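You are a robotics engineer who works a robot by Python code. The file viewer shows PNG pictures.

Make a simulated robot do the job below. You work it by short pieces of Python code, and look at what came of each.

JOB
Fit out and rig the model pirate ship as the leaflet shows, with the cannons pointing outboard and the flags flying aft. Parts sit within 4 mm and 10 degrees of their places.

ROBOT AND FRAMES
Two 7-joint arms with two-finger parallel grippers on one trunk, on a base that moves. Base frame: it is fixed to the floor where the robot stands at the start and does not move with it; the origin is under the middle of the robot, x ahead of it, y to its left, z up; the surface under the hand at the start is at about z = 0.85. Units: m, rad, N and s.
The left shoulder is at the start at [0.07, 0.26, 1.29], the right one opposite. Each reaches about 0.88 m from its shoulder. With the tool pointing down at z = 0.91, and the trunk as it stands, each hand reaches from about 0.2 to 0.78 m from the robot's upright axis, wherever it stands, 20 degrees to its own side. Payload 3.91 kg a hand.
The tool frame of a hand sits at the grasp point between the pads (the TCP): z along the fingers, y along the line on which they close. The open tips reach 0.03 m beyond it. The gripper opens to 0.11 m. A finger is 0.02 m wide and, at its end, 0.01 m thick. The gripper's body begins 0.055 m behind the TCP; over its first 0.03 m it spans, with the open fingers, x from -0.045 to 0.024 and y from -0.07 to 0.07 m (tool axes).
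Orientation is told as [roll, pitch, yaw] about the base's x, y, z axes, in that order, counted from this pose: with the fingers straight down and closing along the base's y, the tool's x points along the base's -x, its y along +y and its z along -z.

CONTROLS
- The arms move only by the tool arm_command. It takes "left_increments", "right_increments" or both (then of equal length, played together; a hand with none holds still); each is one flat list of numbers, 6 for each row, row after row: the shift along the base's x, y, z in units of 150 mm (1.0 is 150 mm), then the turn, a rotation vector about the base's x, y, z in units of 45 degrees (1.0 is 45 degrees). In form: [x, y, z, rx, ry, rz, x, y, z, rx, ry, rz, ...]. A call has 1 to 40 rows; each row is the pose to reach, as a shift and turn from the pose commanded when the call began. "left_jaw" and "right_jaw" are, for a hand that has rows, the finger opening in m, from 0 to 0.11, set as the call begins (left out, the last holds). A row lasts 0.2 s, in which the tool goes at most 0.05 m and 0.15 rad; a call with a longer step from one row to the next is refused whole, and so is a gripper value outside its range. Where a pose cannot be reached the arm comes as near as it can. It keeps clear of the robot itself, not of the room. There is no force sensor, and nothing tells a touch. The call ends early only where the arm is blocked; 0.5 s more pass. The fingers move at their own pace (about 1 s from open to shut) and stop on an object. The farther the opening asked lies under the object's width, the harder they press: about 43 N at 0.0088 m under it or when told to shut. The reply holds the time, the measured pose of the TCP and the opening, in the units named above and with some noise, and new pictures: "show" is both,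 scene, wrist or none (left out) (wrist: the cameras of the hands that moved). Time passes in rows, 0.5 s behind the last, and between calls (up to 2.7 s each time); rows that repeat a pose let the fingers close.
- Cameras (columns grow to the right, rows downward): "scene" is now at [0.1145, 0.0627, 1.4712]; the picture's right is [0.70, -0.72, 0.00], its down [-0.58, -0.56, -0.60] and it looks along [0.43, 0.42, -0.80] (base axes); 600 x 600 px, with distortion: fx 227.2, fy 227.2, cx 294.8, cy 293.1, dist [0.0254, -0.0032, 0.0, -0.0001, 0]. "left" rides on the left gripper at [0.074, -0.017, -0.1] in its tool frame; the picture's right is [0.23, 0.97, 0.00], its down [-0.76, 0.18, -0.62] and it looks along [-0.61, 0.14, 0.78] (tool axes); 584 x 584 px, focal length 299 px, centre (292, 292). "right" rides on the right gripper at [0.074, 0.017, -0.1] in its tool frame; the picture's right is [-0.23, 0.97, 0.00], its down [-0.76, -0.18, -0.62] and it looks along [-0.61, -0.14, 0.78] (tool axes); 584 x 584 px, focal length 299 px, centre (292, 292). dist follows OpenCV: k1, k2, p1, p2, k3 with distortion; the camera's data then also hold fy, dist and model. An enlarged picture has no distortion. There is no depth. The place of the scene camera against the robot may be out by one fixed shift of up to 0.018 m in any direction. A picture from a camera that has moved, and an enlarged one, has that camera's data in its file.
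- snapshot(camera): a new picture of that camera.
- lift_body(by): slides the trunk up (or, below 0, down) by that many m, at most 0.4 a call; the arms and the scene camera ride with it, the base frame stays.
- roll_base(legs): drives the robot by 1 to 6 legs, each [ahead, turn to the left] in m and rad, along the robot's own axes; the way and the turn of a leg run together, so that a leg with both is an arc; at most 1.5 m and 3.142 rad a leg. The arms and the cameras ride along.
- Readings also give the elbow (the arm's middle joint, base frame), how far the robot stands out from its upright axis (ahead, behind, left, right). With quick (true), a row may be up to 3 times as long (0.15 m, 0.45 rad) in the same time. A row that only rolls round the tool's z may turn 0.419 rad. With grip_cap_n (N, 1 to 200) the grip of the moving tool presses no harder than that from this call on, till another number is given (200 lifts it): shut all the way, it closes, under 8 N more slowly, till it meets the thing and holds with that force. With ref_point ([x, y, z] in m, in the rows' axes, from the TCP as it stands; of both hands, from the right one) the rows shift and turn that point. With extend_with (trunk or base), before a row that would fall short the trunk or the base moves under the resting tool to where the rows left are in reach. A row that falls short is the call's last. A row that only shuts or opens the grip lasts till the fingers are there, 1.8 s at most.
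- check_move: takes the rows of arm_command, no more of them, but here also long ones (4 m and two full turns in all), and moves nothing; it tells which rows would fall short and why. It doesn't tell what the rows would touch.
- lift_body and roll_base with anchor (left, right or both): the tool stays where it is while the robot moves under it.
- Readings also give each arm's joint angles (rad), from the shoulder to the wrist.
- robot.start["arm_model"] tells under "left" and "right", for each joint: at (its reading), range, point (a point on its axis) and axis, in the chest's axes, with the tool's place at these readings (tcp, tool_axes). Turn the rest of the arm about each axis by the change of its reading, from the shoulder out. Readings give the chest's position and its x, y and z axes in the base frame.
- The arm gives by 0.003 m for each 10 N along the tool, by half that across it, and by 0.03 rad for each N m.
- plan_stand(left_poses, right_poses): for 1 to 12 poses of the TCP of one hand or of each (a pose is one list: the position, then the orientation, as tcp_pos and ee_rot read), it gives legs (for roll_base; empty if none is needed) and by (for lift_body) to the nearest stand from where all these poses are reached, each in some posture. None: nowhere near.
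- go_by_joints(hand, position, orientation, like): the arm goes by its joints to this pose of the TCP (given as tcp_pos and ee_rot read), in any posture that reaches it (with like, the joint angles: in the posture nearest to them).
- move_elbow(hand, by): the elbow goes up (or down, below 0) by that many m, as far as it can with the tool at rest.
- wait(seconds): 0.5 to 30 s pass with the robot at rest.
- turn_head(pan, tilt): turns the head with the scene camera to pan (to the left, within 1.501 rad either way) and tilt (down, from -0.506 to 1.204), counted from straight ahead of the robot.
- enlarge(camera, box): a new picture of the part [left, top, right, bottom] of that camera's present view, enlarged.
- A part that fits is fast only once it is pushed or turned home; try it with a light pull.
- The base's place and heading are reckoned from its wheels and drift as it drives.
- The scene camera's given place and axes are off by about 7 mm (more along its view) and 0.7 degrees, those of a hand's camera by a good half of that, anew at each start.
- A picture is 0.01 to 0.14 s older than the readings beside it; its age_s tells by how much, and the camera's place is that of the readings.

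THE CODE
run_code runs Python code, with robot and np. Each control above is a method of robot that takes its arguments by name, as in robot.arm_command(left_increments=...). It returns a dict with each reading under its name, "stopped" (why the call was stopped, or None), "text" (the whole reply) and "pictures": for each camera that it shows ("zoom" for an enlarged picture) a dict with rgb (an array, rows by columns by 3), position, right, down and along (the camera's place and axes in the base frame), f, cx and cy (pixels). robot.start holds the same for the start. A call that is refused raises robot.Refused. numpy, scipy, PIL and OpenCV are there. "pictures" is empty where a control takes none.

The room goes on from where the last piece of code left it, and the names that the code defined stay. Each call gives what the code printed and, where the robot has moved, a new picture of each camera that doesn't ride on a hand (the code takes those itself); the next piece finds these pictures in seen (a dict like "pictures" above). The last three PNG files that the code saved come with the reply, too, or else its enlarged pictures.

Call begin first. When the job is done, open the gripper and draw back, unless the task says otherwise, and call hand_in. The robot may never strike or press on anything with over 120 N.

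Request:
begin()

```text
The code runs in /workdir/runs/start0.
time_s: 0.0
left_tcp_pos: [0.411, 0.481, 1.1657]
left_ee_rot: [0.0, 0.0, 0.002]
left_gripper_width: 0.1099
left_joint angles: [-0.387, 2.231, 0.29, 2.023, -1.126, 0.461, 2.356]
left_elbow: [0.1872, 0.5543, 1.4987]
right_tcp_pos: [0.5261, 0.034, 1.2087]
right_ee_rot: [0.001, 0.0, 0.0]
right_gripper_width: 0.1102
right_joint angles: [2.342, -0.213, -2.265, 1.407, -0.789, 0.873, -3.007]
right_elbow: [0.3431, -0.1565, 1.5278]
trunk travel left (down, up): [-0.8, 0.14]
robot x, y, heading: [0.0002, -0.0003, -0.001]
stands out: [0.574, 0.284, 0.638, 0.327]
chest position: [0.0008, 0.0003, 1.2896]
chest axes: [[1.0, 0.0, -0.0002], [0.0, 1.0, -0.0003], [0.0002, 0.0003, 1.0]]
head pan, tilt: [0.77, 0.93]
at 0 s; pictures: scene
```

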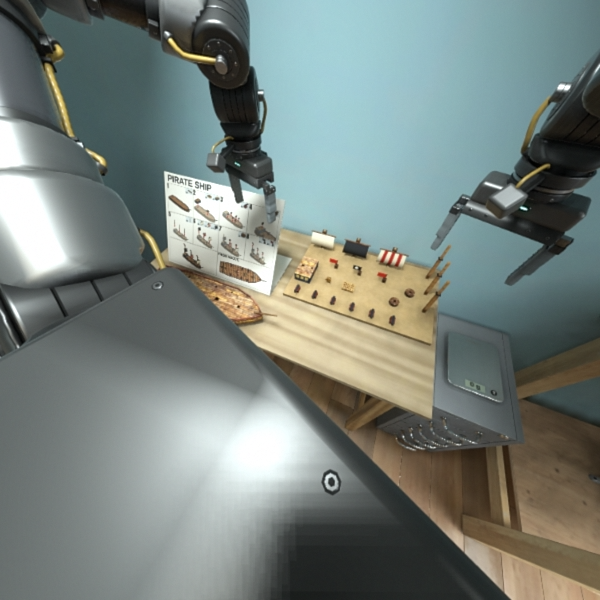

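```python
import time, os
print(robot.start.keys())
print({k:v for k,v in robot.start.items() if k not in ('pictures','text')})
r=robot.enlarge(camera='scene', box=[155,165,295,305])
print(r['text'])
r=robot.enlarge(camera='scene', box=[280,200,460,380])
```

```text
dict_keys(['stopped', 'text', 'time_s', 'left_tcp_pos', 'left_ee_rot', 'left_gripper_width', 'left_joint angles', 'left_elbow', 'right_tcp_pos', 'right_ee_rot', 'right_gripper_width', 'right_joint angles', 'right_elbow', 'trunk travel left (down, up)', 'robot x, y, heading', 'stands out', 'chest position', 'chest axes', 'head pan, tilt', 'pictures', 'arm_model'])
{'stopped': None, 'time_s': 0.0, 'left_tcp_pos': [0.411, 0.481, 1.1657], 'left_ee_rot': [0.0, 0.0, 0.002], 'left_gripper_width': 0.1099, 'left_joint angles': [-0.387, 2.231, 0.29, 2.023, -1.126, 0.461, 2.356], 'left_elbow': [0.1872, 0.5543, 1.4987], 'right_tcp_pos': [0.5261, 0.034, 1.2087], 'right_ee_rot': [0.001, 0.0, 0.0], 'right_gripper_width': 0.1102, 'right_joint angles': [2.342, -0.213, -2.265, 1.407, -0.789, 0.873, -3.007], 'right_elbow': [0.3431, -0.1565, 1.5278], 'trunk travel left (down, up)': [-0.8, 0.14], 'robot x, y, heading': [0.0002, -0.0003, -0.001], 'stands out': [0.574, 0.284, 0.638, 0.327], 'chest position': [0.0008, 0.0003, 1.2896], 'chest axes': [[1.0, 0.0, -0.0002], [0.0, 1.0, -0.0003], [0.0002, 0.0003, 1.0]], 'head pan, tilt': [0.77, 0.93], 'arm_model': {'left': {'at': [-0.38799, 2.23105, 0.29042, 2.02231, -1.12609, 0.46007, 2.35585], 'range': [[-1.15192, 2.96706], [-0.40143, 2.56563], [-2.56563, 2.56563], [0.03491, 2.51327], [-1.46608, 1.46608], [-2.00713, 2.00713], [-3.00197, 3.00197]], 'point': [[0.0698, 0.1875, 0.0001], [0.0698, 0.2598, 0.0002], [0.0961, 0.3495, 0.0646], [0.1877, 0.5532, 0.2103], [0.3869, 0.4562, 0.1347],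 [0.4113, 0.4806, 0.0652], [0.4113, 0.4806, 0.0102]], 'axis': [[0.0, -1.0, -0.0003], [0.9257, 0.0001, -0.3782], [-0.232, -0.7897, -0.568], [-0.021, 0.5879, -0.8087], [-0.6331, -0.6338, -0.4443], [-0.7076, 0.7067, 0.0001], [-0.0002, -0.0003, 1.0]], 'slides': [False, False, False, False, False, False, False], 'tcp': [0.4113, 0.4806, -0.1248], 'tool_axes': [[-1.0, -0.0002, -0.0002], [-0.0002, 1.0, 0.0003], [0.0002, 0.0003, -1.0]]}, 'right': {'at': [2.34258, -0.21345, -2.26544, 1.40656, -0.78871, 0.87249, -3.00703], 'range': [[-1.15192, 2.96706], [-0.40143, 2.56563], [-2.56563, 2.56563], [0.03491, 2.51327], [-1.46608, 1.46608], [-2.00713, 2.00713], [-3.00197, 3.00197]], 'point': [[0.0698, -0.1881, 0.0], [0.0698, -0.2605, 0.0], [0.1493, -0.2365, 0.0774], [0.345, -0.1571, 0.2403], [0.4669, 0.0255, 0.1589], [0.5257, 0.0335, 0.1091], [0.5257, 0.0335, 0.0541]], 'axis': [[0.0, -1.0, -0.0003], [0.6975, 0.0002, -0.7166], [0.7003, 0.2117, 0.6818], [-0.6331, 0.6255, 0.4561], [0.6369, 0.086, 0.7661], [-0.1341, 0.991, 0.0002], [0.0002, 0.0003, -1.0]], 'slides': [False, False, False, False, False, False, False], 'tcp': [0.5258, 0.0336, -0.0809], 'tool_axes': [[-1.0, 0.0, -0.0002], [0.0, 1.0, 0.0003], [0.0002, 0.0003, -1.0]]}}}
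4.32 times; it has an f, cx and cy of its own
at 0 s; pictures: 002_zoom.png, 003_zoom.png
```

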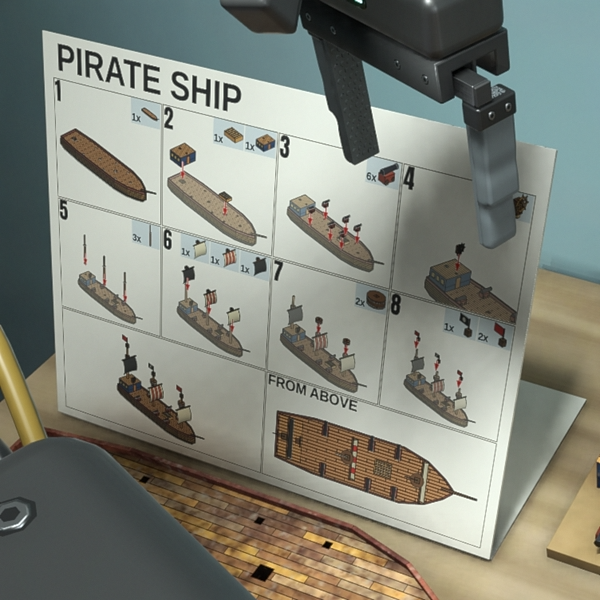

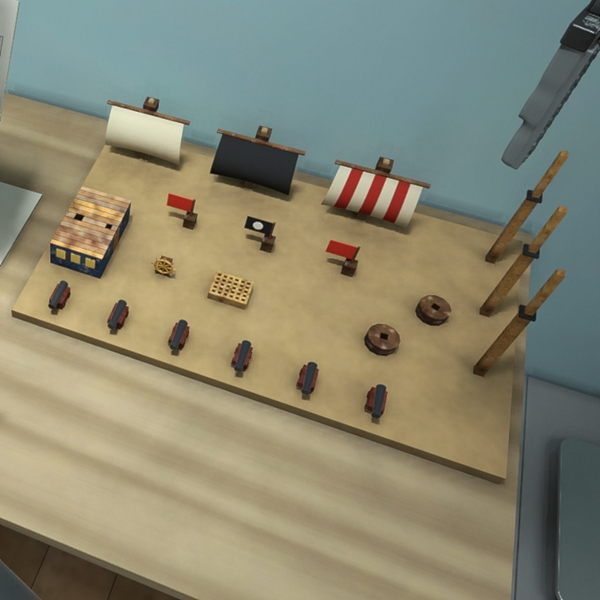

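```python
r=robot.enlarge(camera='scene', box=[160,170,230,240])
r=robot.enlarge(camera='scene', box=[215,180,285,250])
r=robot.enlarge(camera='scene', box=[210,230,280,300])
```

```text
at 0 s; pictures: 004_zoom.png, 005_zoom.png, 006_zoom.png
```

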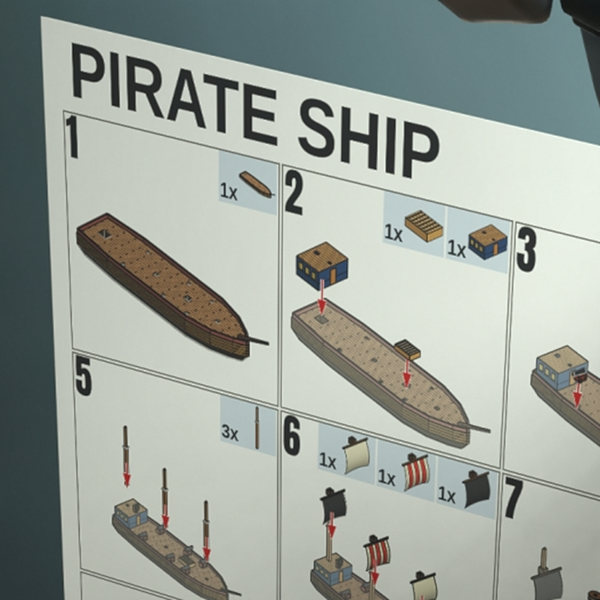

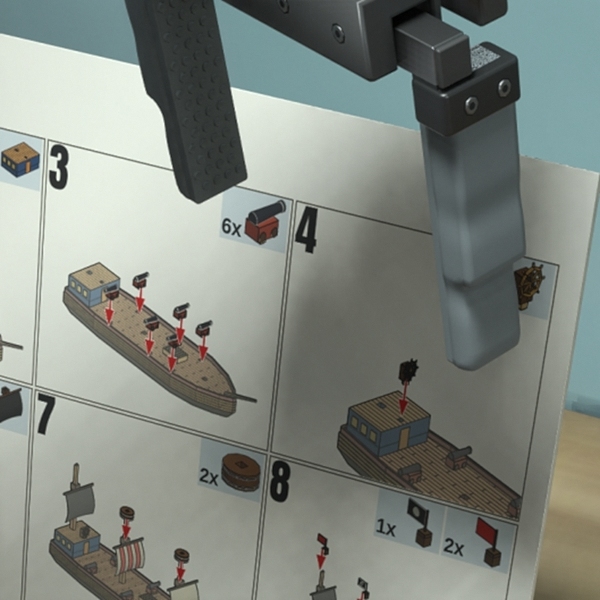

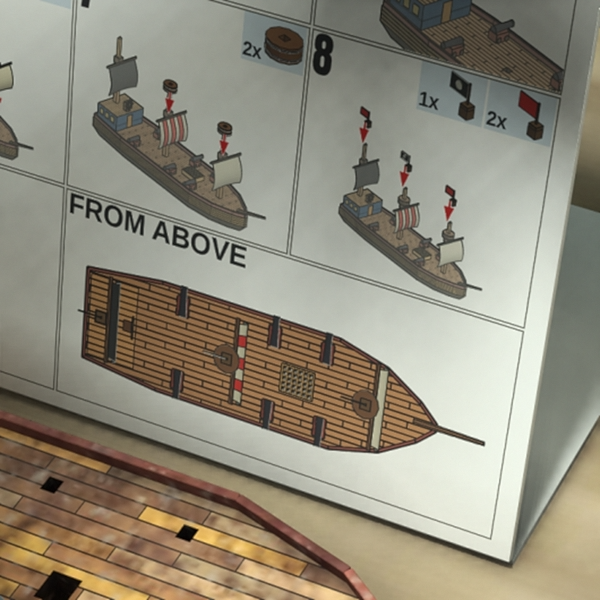

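```python
from PIL import Image
import cv2
a=robot.snapshot(camera='left'); b=robot.snapshot(camera='right')
print(a['text']); print({k:v for k,v in a['pictures']['left'].items() if k!='rgb'})
Image.fromarray(a['pictures']['left']['rgb']).save('a.png');Image.fromarray(b['pictures']['right']['rgb']).save('b.png')
print(os.getcwd(), os.listdir('.'))
```

```text
taken
{'position': array([0.3395, 0.4645, 1.2642]), 'right': array([-0.2289,  0.9734,  0.    ]), 'down': array([0.7621, 0.1792, 0.6223]), 'along': array([ 0.6058,  0.1424, -0.7829]), 'f': 299.0, 'cx': 292.0, 'cy': 292.0, 'age_s': 0.018}
/workdir/runs/start0 ['now.json', '.link', '.new', 'a.png', '.mark', '.shown', 'printed.txt', 'pics', 'b.png']
at 0 s; pictures: a.png, b.png
```

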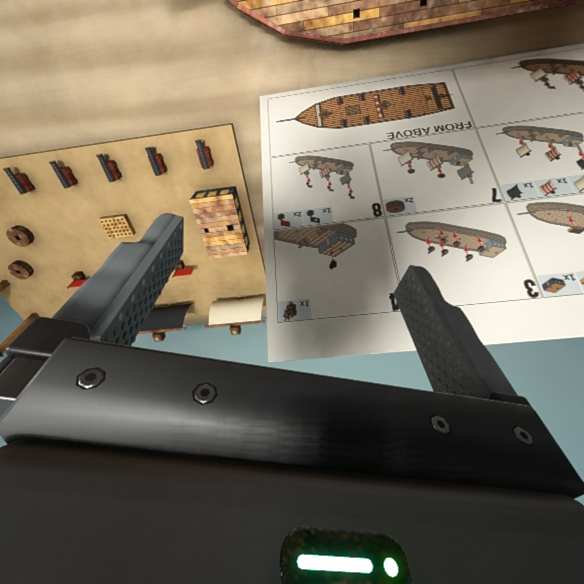

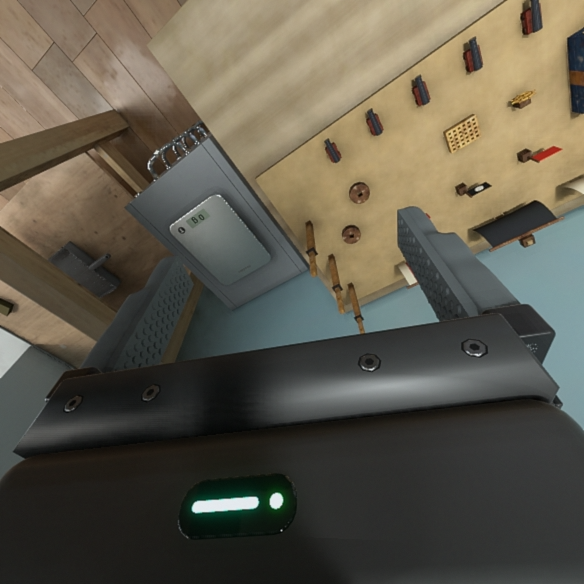

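```python
from scipy.spatial.transform import Rotation as Rot
from PIL import ImageDraw
np.set_printoptions(precision=4, suppress=True, linewidth=150)
def ray(p,u,v):
    if 'dist' in p and p['dist'] is not None:
        K=np.array([[p['f'],0,p['cx']],[0,p.get('fy',p['f']),p['cy']],[0,0,1.]])
        x,y=cv2.undistortPoints(np.array([[[u,v]]],float),K,np.array(p['dist'],float))[0,0]
    else:
        x=(u-p['cx'])/p['f']; y=(v-p['cy'])/p.get('fy',p['f'])
    d=np.array(p['along'])+x*np.array(p['right'])+y*np.array(p['down'])
    return np.array(p['position'],float), d/np.linalg.norm(d)
def onz(p,u,v,z):
    o,d=ray(p,u,v); return o+d*(z-o[2])/d[2]
def proj(p,P):
    P=np.atleast_2d(P)-np.array(p['position'])
    z=P@np.array(p['along']); x=P@np.array(p['right'])/z; y=P@np.array(p['down'])/z
    if 'dist' in p and p['dist'] is not None:
        k1,k2,p1,p2,k3=p['dist']; r2=x*x+y*y; s=1+k1*r2+k2*r2**2+k3*r2**3
        x,y=x*s+2*p1*x*y+p2*(r2+2*x*x), y*s+p1*(r2+2*y*y)+2*p2*x*y
    return np.c_[p['cx']+p['f']*x,p['cy']+p.get('fy',p['f'])*y]
def tri(obs):
    A=np.zeros((3,3));b=np.zeros(3)
    for p,u,v in obs:
        o,d=ray(p,u,v); M=np.eye(3)-np.outer(d,d); A+=M;b+=M@o
    X=np.linalg.solve(A,b)
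    return X,[np.round(proj(p,X)[0]-[u,v],1).tolist() for p,u,v in obs]
S0=robot.start['pictures']['scene']
print({k:v for k,v in S0.items() if k!='rgb'})
for n,(u,v) in dict(tableFR=(432,418),tableBR=(440,270),trayFR=(431,344),trayFL=(284,294),trayBL=(310,247),leafFR=(271,294),leafFL=(169,262),bow=(262,316),sprit=(277,317),c1=(297,289),c6=(392,320)).items():
    print(n,onz(S0,u,v,0.85))
L0=a['pictures']['left'];R0=b['pictures']['right']
print(tri([(S0,284,294),(L0,232,123)]))
print(tri([(S0,431,344),(R0,256,177)]))
print(tri([(S0,432,418),(R0,148,45)]))
print(tri([(S0,271,294),(L0,260,96)]))
print(tri([(S0,347,287),(L0,117,226),(R0,462,133)]))
```

```text
{'position': array([0.1145, 0.0627, 1.4712]), 'right': array([ 0.6959, -0.7181,  0.0001]), 'down': array([-0.5757, -0.558 , -0.5976]), 'along': array([ 0.4292,  0.4158, -0.8018]), 'f': 227.2, 'cx': 294.8, 'cy': 293.1, 'fy': 227.2, 'dist': array([ 0.0254, -0.0032,  0.    , -0.0001,  0.    ]), 'model': 'radial', 'age_s': 0.038}
tableFR [ 0.4079 -0.1105  0.85  ]
tableBR [0.8916 0.0773 0.85  ]
trayFR [ 0.5897 -0.0267  0.85  ]
trayFL [0.4187 0.4086 0.85  ]
trayBL [0.6551 0.5016 0.85  ]
leafFR [0.388  0.4403 0.85  ]
leafFL [0.2223 0.8264 0.85  ]
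bow [0.3097 0.3965 0.85  ]
sprit [0.3402 0.3597 0.85  ]
c1 [0.465  0.3917 0.85  ]
c6 [0.5829 0.0942 0.85  ]
(array([0.4195, 0.4085, 0.8498]), [[0.2, -0.1], [0.3, -0.5]])
(array([ 0.5749, -0.0268,  0.8703]), [[1.2, 0.5], [2.0, -0.8]])
(array([ 0.4064, -0.1102,  0.8535]), [[0.3, 0.2], [0.6, -0.3]])
(array([0.3849, 0.437 , 0.8557]), [[-0.2, 0.1], [-0.3, 0.5]])
(array([0.5862, 0.2621, 0.8607]), [[2.1, 0.8], [1.4, -2.1], [5.4, -0.6]])
at 0 s; pictures: none, as the robot has not moved
```

```python
print(tri([(S0,285,200),(L0,268,361)]))
print(tri([(S0,449,246),(R0,363,333)]))
R_DOWN=np.array([[-1.,0,0],[0,1,0],[0,0,-1]])
def rpy2R(rpy): return Rot.from_euler('xyz',rpy).as_matrix()@R_DOWN
def R2rpy(R): return Rot.from_matrix(R@R_DOWN.T).as_euler('xyz')
ST={}
def upd(r):
    for k,v in r.items():
        if k not in('pictures','text'): ST[k]=v
    return r
upd(robot.start)
def pose(h): return np.array(ST[h+'_tcp_pos']), rpy2R(ST[h+'_ee_rot'])
for i in range(4):
    r=robot.snapshot(camera='left'); p=r['pictures']['left']; print(p['position'],p['along'], r.keys())
for i in range(4):
    r=robot.wait(seconds=0.5); print(r['left_tcp_pos'],r['left_ee_rot'],r['left_joint angles'],r['chest position'],r['robot x, y, heading'])
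print(r['text'])
```

```text
(array([0.5154, 0.4877, 1.1212]), [[0.3, -0.7], [0.2, -2.7]])
(array([0.7286, 0.0837, 1.0583]), [[2.8, 1.9], [7.1, -0.0]])
[0.3395 0.4645 1.2642] [ 0.6058  0.1424 -0.7829] dict_keys(['stopped', 'text', 'taken', 'pictures'])
[0.3395 0.4645 1.2642] [ 0.6058  0.1424 -0.7829] dict_keys(['stopped', 'text', 'taken', 'pictures'])
[0.3395 0.4645 1.2642] [ 0.6058  0.1424 -0.7829] dict_keys(['stopped', 'text', 'taken', 'pictures'])
[0.3395 0.4645 1.2642] [ 0.6058  0.1424 -0.7829] dict_keys(['stopped', 'text', 'taken', 'pictures'])
[0.411, 0.4811, 1.1657] [0.0, 0.0, 0.002] [-0.387, 2.231, 0.29, 2.023, -1.126, 0.461, 2.356] [0.0008, 0.0003, 1.2896] [0.0002, -0.0003, -0.001]
[0.411, 0.481, 1.1657] [0.0, 0.0, 0.002] [-0.387, 2.231, 0.29, 2.023, -1.126, 0.461, 2.356] [0.0008, 0.0003, 1.2896] [0.0002, -0.0003, -0.001]
[0.411, 0.481, 1.1657] [0.0, 0.0, 0.002] [-0.387, 2.231, 0.29, 2.023, -1.126, 0.461, 2.356] [0.0008, 0.0003, 1.2896] [0.0002, -0.0003, -0.001]
[0.411, 0.481, 1.1657] [0.0, 0.0, 0.002] [-0.387, 2.231, 0.29, 2.023, -1.126, 0.461, 2.356] [0.0008, 0.0003, 1.2896] [0.0002, -0.0003, -0.001]
time_s: 2.0
left_tcp_pos: [0.411, 0.481, 1.1657]
left_ee_rot: [0.0, 0.0, 0.002]
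left_gripper_width: 0.1099
left_joint angles: [-0.387, 2.231, 0.29, 2.023, -1.126, 0.461, 2.356]
left_elbow: [0.1872, 0.5543, 1.4987]
right_tcp_pos: [0.5261, 0.034, 1.2087]
right_ee_rot: [0.001, 0.0, 0.0]
right_gripper_width: 0.1102
right_joint angles: [2.342, -0.213, -2.265, 1.407, -0.789, 0.873, -3.007]
right_elbow: [0.3431, -0.1565, 1.5278]
trunk travel left (down, up): [-0.8, 0.14]
robot x, y, heading: [0.0002, -0.0003, -0.001]
stands out: [0.574, 0.284, 0.638, 0.327]
chest position: [0.0008, 0.0003, 1.2896]
chest axes: [[1.0, 0.0, -0.0002], [0.0, 1.0, -0.0003], [0.0002, 0.0003, 1.0]]
head pan, tilt: [0.77, 0.93]
at 2 s; pictures: scene
```

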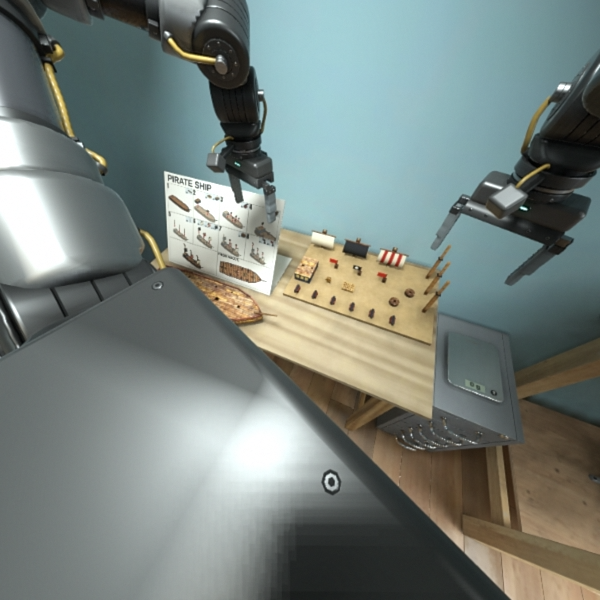

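```python
import pickle
TH=np.radians(20.)
def Rz(a): return Rot.from_euler('z',a).as_matrix()
def T2B(u,v,z): return Rz(TH)@np.array([u,v,z])
def B2T(P): return np.array(P)@Rz(TH)
CMD={'left':pose('left'),'right':pose('right')}
def rows_for(h,wps,step=0.03,astep=0.12,start=None):
    p0,R0=start if start is not None else CMD[h]
    rows=[];pp,Rp=p0,R0
    for (p,R) in wps:
        p=np.array(p,float)
        if R is None: R=Rp
        rv=Rot.from_matrix(R@Rp.T).as_rotvec()
        n=max(1,int(np.ceil(max(np.linalg.norm(p-pp)/step,np.linalg.norm(rv)/astep)-1e-9)))
        for i in range(1,n+1):
            t=i/n; pi=pp+(p-pp)*t; Ri=Rot.from_rotvec(rv*t).as_matrix()@Rp
            rows.append((pi,Ri))
        pp,Rp=p,R
    return rows
def enc(rows,base):
    out=[]
    for p,R in rows:
        out+=list((p-base[0])/0.15)+list(Rot.from_matrix(R@base[1].T).as_rotvec()/(np.pi/4))
    return [float(x) for x in out]
def path(h,wps,jaw=None,step=0.03,astep=0.12,hold=0,verbose=True,**kw):
    rows=rows_for(h,wps,step,astep); rows+= [rows[-1]]*hold
    r=None
    while rows:
        ch=[]
        for rw in rows[:40]:
            if np.linalg.norm(Rot.from_matrix(rw[1]@CMD[h][1].T).as_rotvec())>2.9: break
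            ch.append(rw)
        rows=rows[len(ch):]
        args={h+'_increments':enc(ch,CMD[h])}
        if jaw is not None: args[h+'_jaw']=float(jaw)
        args.update(kw)
        r=upd(robot.arm_command(**args))
        p,R=pose(h)
        if r['stopped'] or 'short' in r['text']:
            print('STOP:',r['stopped'], r['text'][:600]); CMD[h]=(p,R); r['bad']=True; break
        CMD[h]=ch[-1]
    p,R=pose(h)
    if verbose: print(h,'at T',B2T(p),'err mm',np.round(B2T(p-CMD[h][0])*1000,1),'rot err',np.round(np.degrees(B2T(Rot.from_matrix(R@CMD[h][1].T).as_rotvec())),2),'w',ST[h+'_gripper_width'])
    return r
def go(h,p,R=None,**kw): return path(h,[(p,R)],**kw)
def chk(h,wps):
    rows=rows_for(h,wps,0.05,0.15)
    if len(rows)>40: rows=rows_for(h,wps,0.12,0.4)
    r=robot.check_move(**{h+'_increments':enc(rows,CMD[h])}); return r['text']
def RT(yaw=0,pitch=0,roll=0):
    # orientation in table frame (deg): roll, pitch about tool-level axes, then yaw
    return Rz(TH)@Rot.from_euler('xyz',np.radians([roll,pitch,yaw])).as_matrix()@R_DOWN
PICS={}
def keep(name,p,h):
    p=dict(p); p['hand']=h
    if h in('left','right'): p['tool']=pose(h)
    p['odo']=list(ST['robot x, y, heading']); PICS[name]=p; return p
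def snap(h,name,save=True):
    p=keep(name,robot.snapshot(camera=h)['pictures'][h],h)
    if save: Image.fromarray(p['rgb']).save(name+'.png')
    return p
def zoom(h,box,name,save=True):
    p=keep(name,robot.enlarge(camera=h,box=[float(x) for x in box])['pictures']['zoom'],h)
    if save: Image.fromarray(p['rgb']).save(name+'.png')
    return p
print(chk('left',[(T2B(0.38,0.48,1.15),RT(0))]))
r=go('left',T2B(0.38,0.48,1.15),RT(0))
print(r['text'])
p=snap('left','h1')
```

```text
every row is in reach
left at T [0.3816 0.4796 1.1493] err mm [ 1.6 -0.4 -0.7] rot err [-0.17 -0.11 -0.23] w 0.1099
time_s: 4.5
left_tcp_pos: [0.1946, 0.5812, 1.1493]
left_ee_rot: [-0.003, -0.002, 0.345]
left_gripper_width: 0.1099
left_joint angles: [0.592, 2.264, -0.775, 2.288, -1.14, 0.377, 2.267]
left_elbow: [-0.0403, 0.5667, 1.4912]
right_tcp_pos: [0.5271, 0.0351, 1.2085]
right_ee_rot: [0.001, 0.002, 0.0]
right_gripper_width: 0.1102
right_joint angles: [2.34, -0.215, -2.265, 1.405, -0.789, 0.873, -3.007]
right_elbow: [0.3428, -0.1547, 1.531]
left joints allow a turn about the tool's z of: [5.236, -0.698]
trunk travel left (down, up): [-0.8, 0.14]
robot x, y, heading: [0.0002, -0.0003, -0.001]
stands out: [0.575, 0.284, 0.649, 0.327]
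chest position: [0.001, 0.0008, 1.29]
chest axes: [[1.0, 0.0, -0.0008], [0.0, 1.0, -0.0003], [0.0008, 0.0003, 1.0]]
head pan, tilt: [0.77, 0.93]
at 4 s; pictures: scene, h1.png
```

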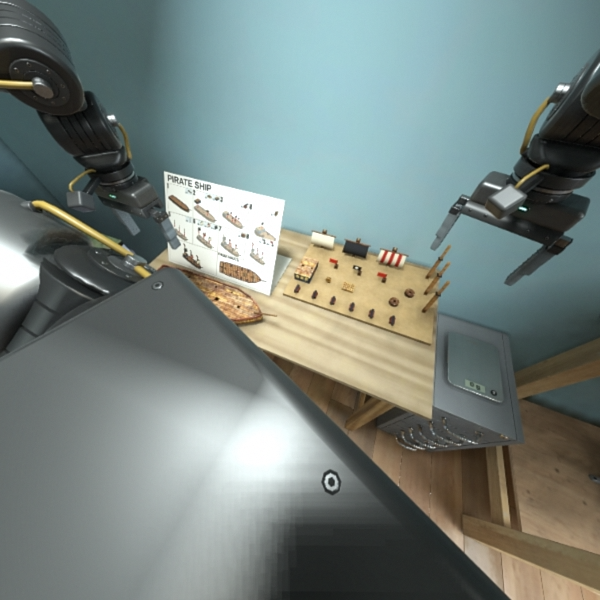

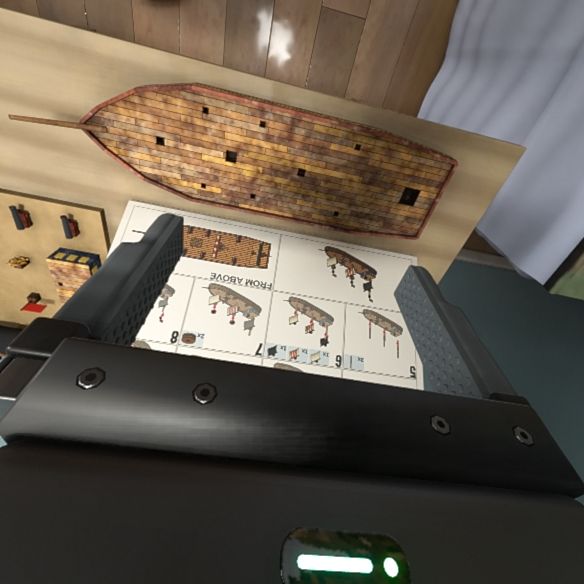

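```python
zoom('left',[60,0,470,410],'h1z')
zoom('scene',[235,200,295,260],'lf4')
zoom('scene',[162,205,242,285],'lf5')
```

```text
at 4 s; pictures: h1z.png, lf4.png, lf5.png
```

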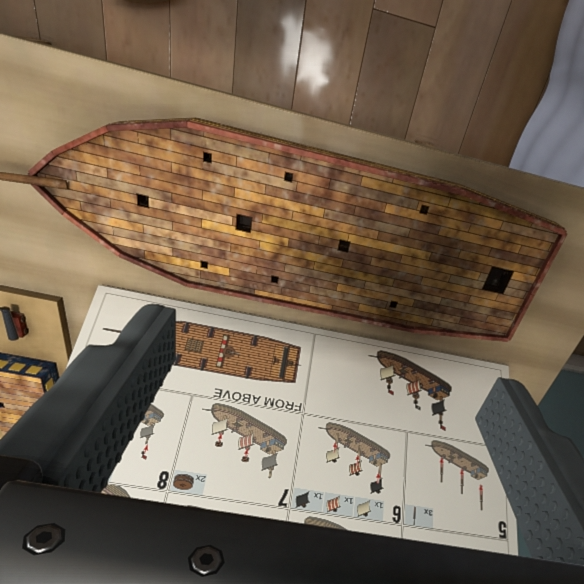

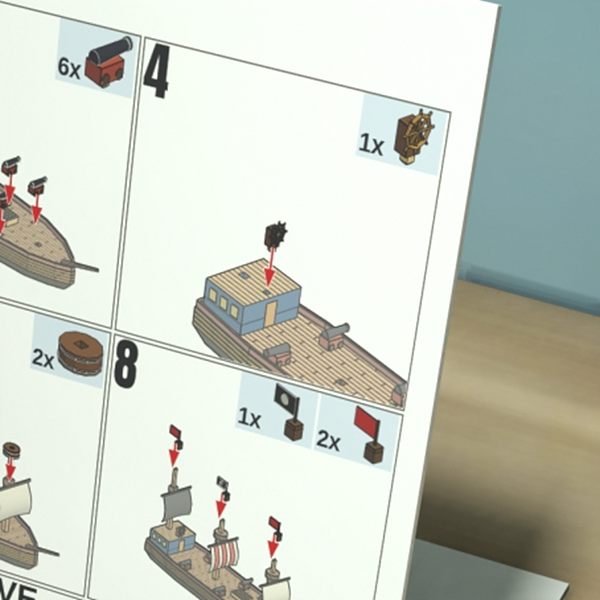

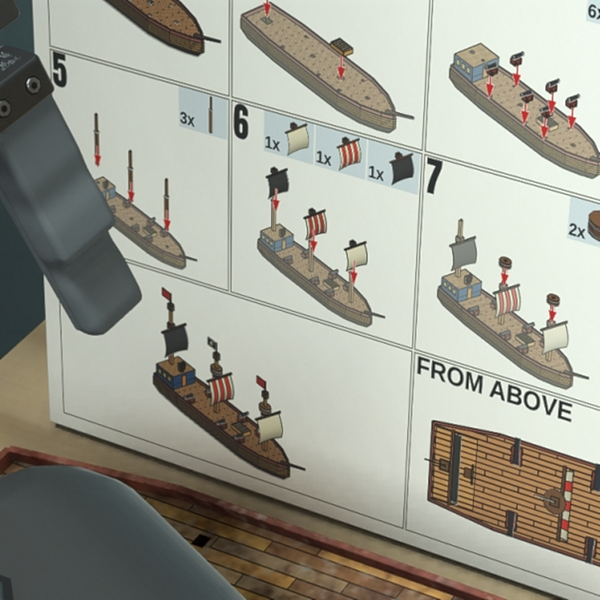

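```python
wp=[(T2B(0.50,0.49,1.10),RT(0,-50))]
print(chk('left',wp))
r=path('left',wp)
p=snap('left','lfA')
```

```text
every row is in reach
left at T [0.5008 0.4912 1.098 ] err mm [ 0.8  1.2 -2. ] rot err [0.11 0.15 0.13] w 0.1099
at 7 s; pictures: scene, lfA.png
```

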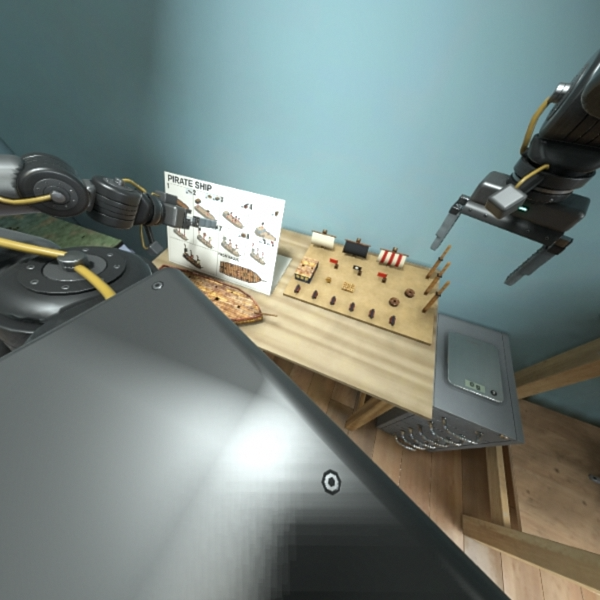

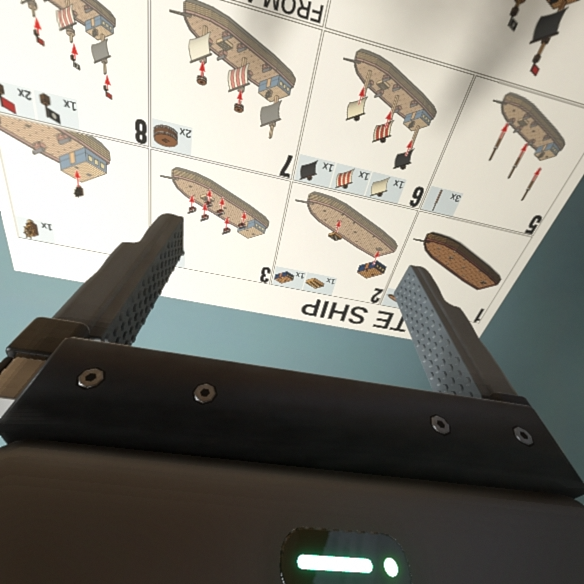

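```python
def zr(h,box,name):
    p=zoom(h,box,name,save=False); Image.fromarray(p['rgb'][::-1,::-1]).resize((900,900),Image.LANCZOS).save(name+'.png'); return p
zr('left',[10,120,135,245],'s4');zr('left',[160,0,305,145],'s7');zr('left',[0,0,130,130],'s8')
```

```text
at 7 s; pictures: s4.png, s7.png, s8.png
```

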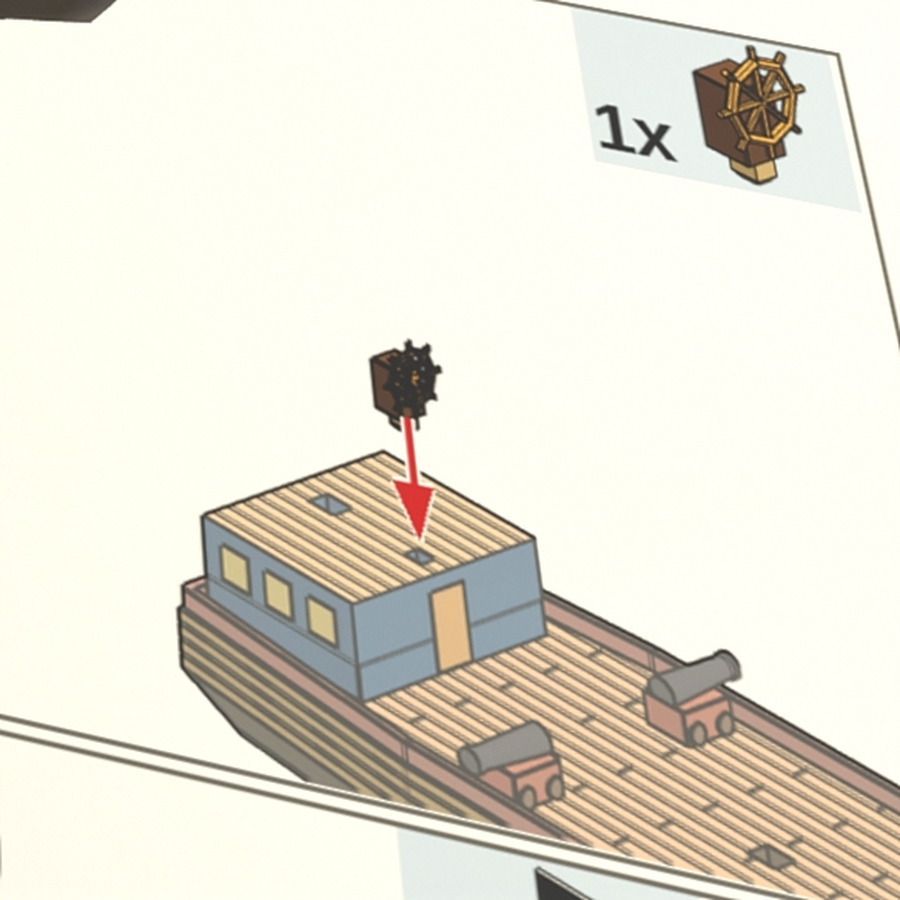

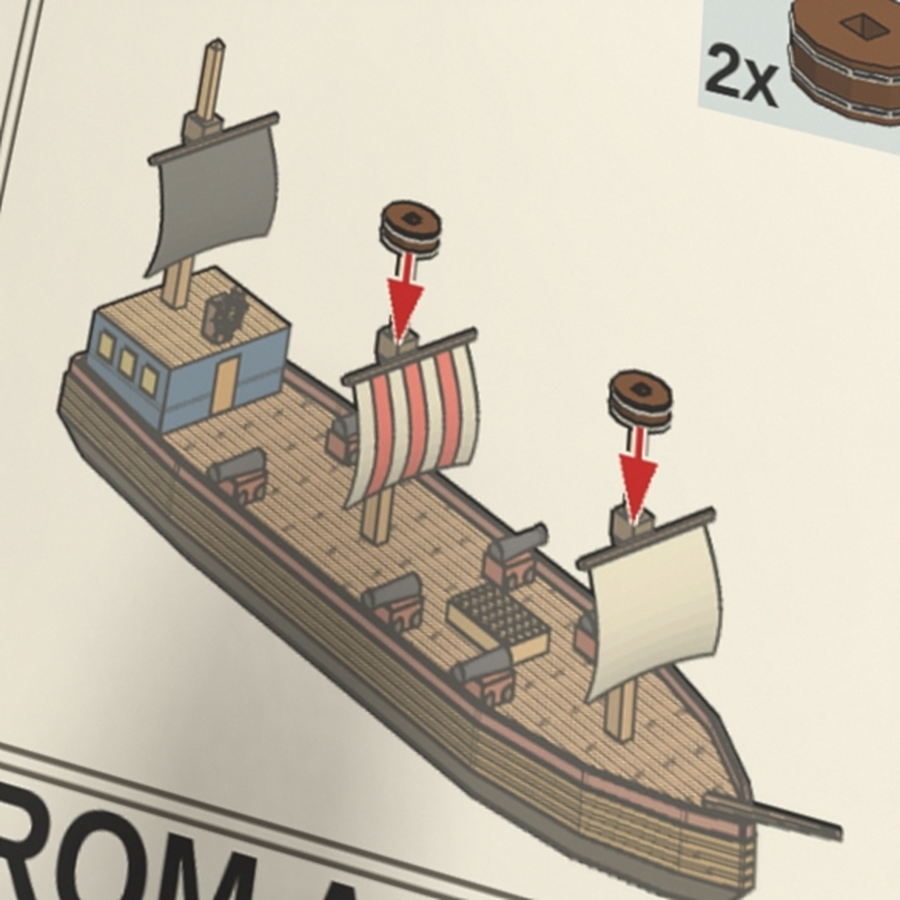

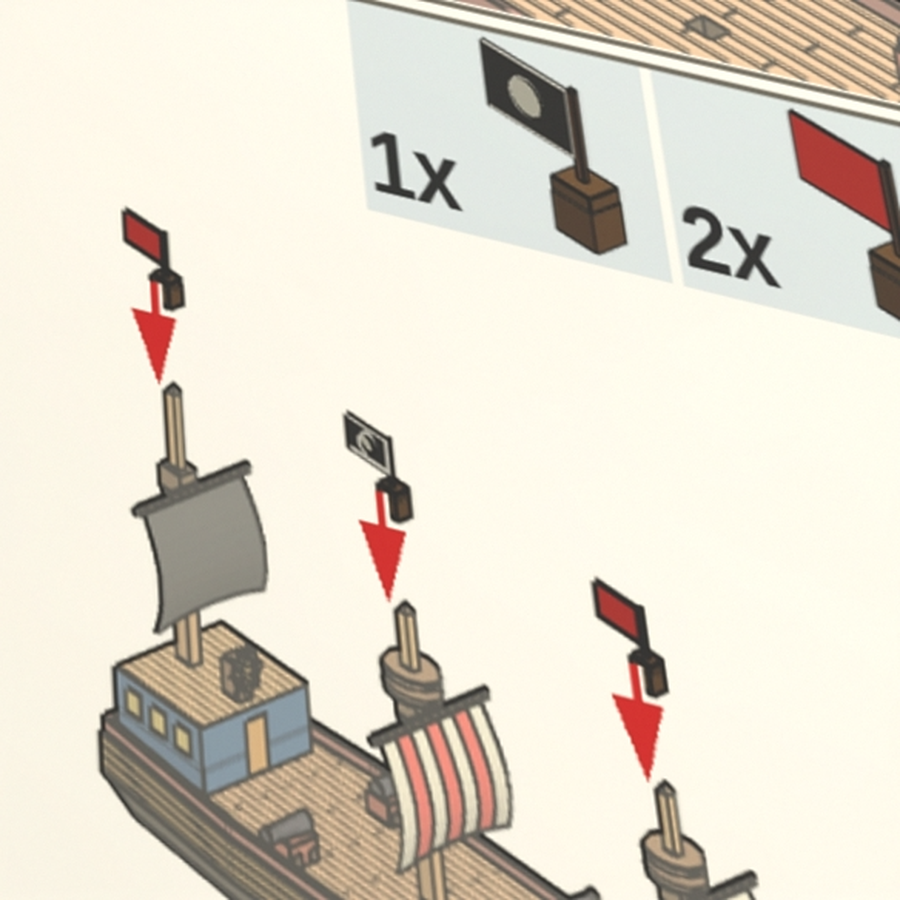

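```python
zr('left',[275,175,405,305],'s2');zr('left',[160,145,280,265],'s3');zr('left',[295,40,460,205],'s6')
```

```text
at 7 s; pictures: s2.png, s3.png, s6.png
```

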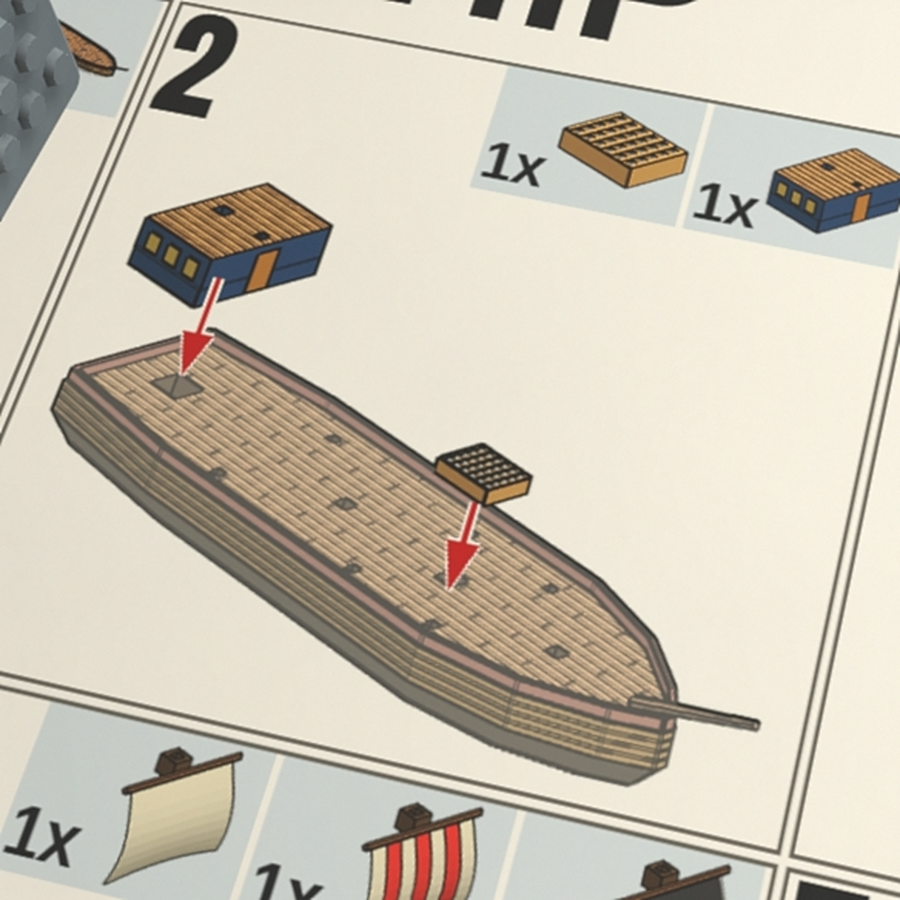

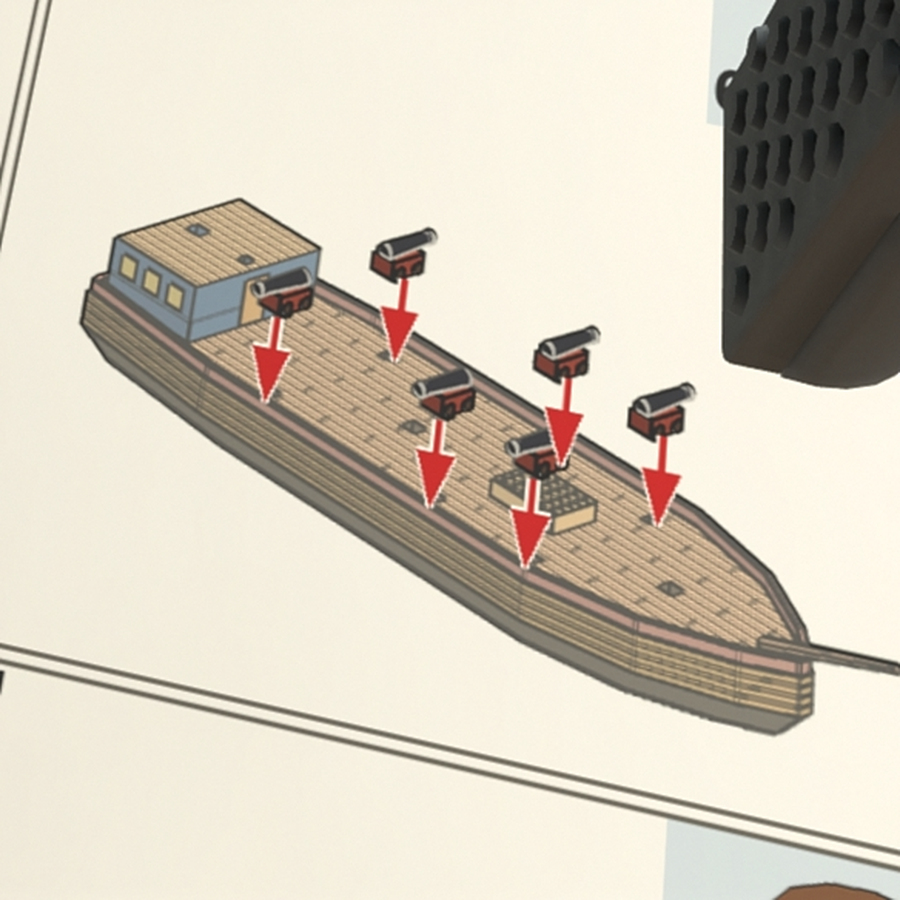

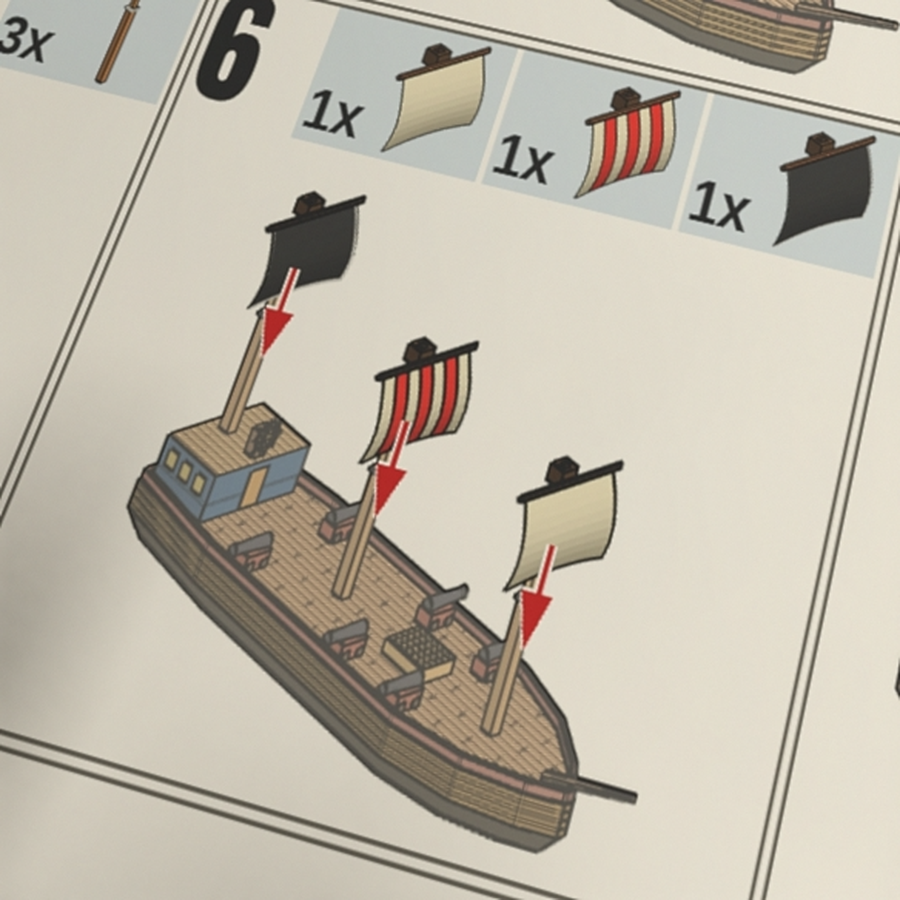

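```python
r=go('left',T2B(0.47,0.49,1.03),RT(0,-25))
p=snap('left','lfB')
```

```text
left at T [0.4699 0.4905 1.0289] err mm [-0.1  0.5 -1.1] rot err [-0.05 -0.15 -0.2 ] w 0.1099
at 8 s; pictures: scene, lfB.png
```

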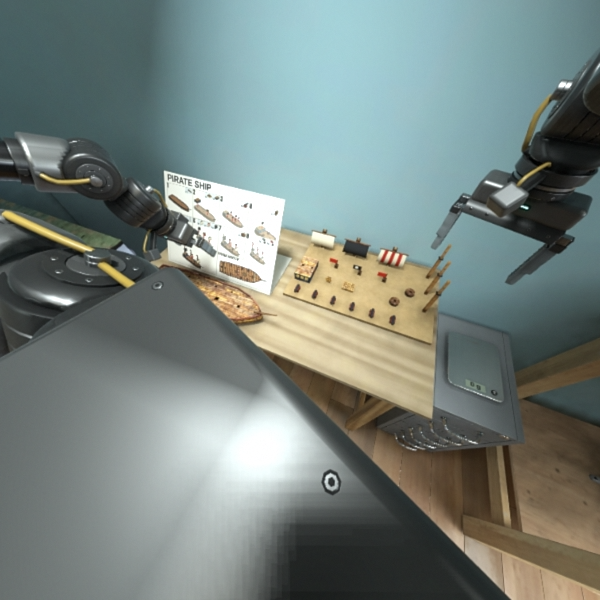

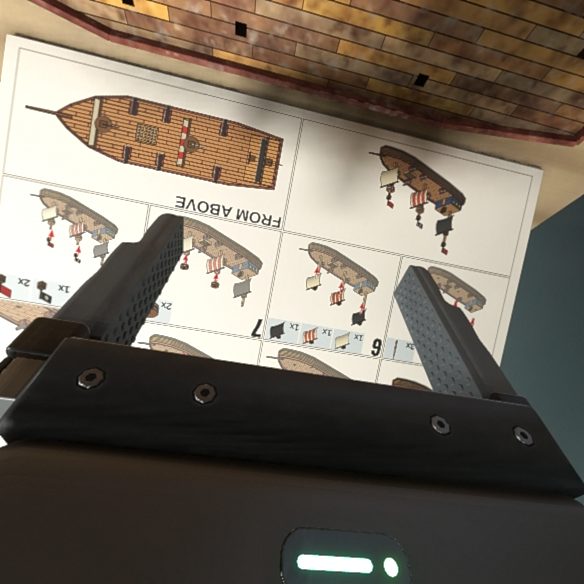

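```python
zr('left',[355,135,480,260],'fin');zr('left',[160,80,295,215],'top1');zr('left',[50,65,190,205],'top2')
```

```text
at 8 s; pictures: fin.png, top1.png, top2.png
```

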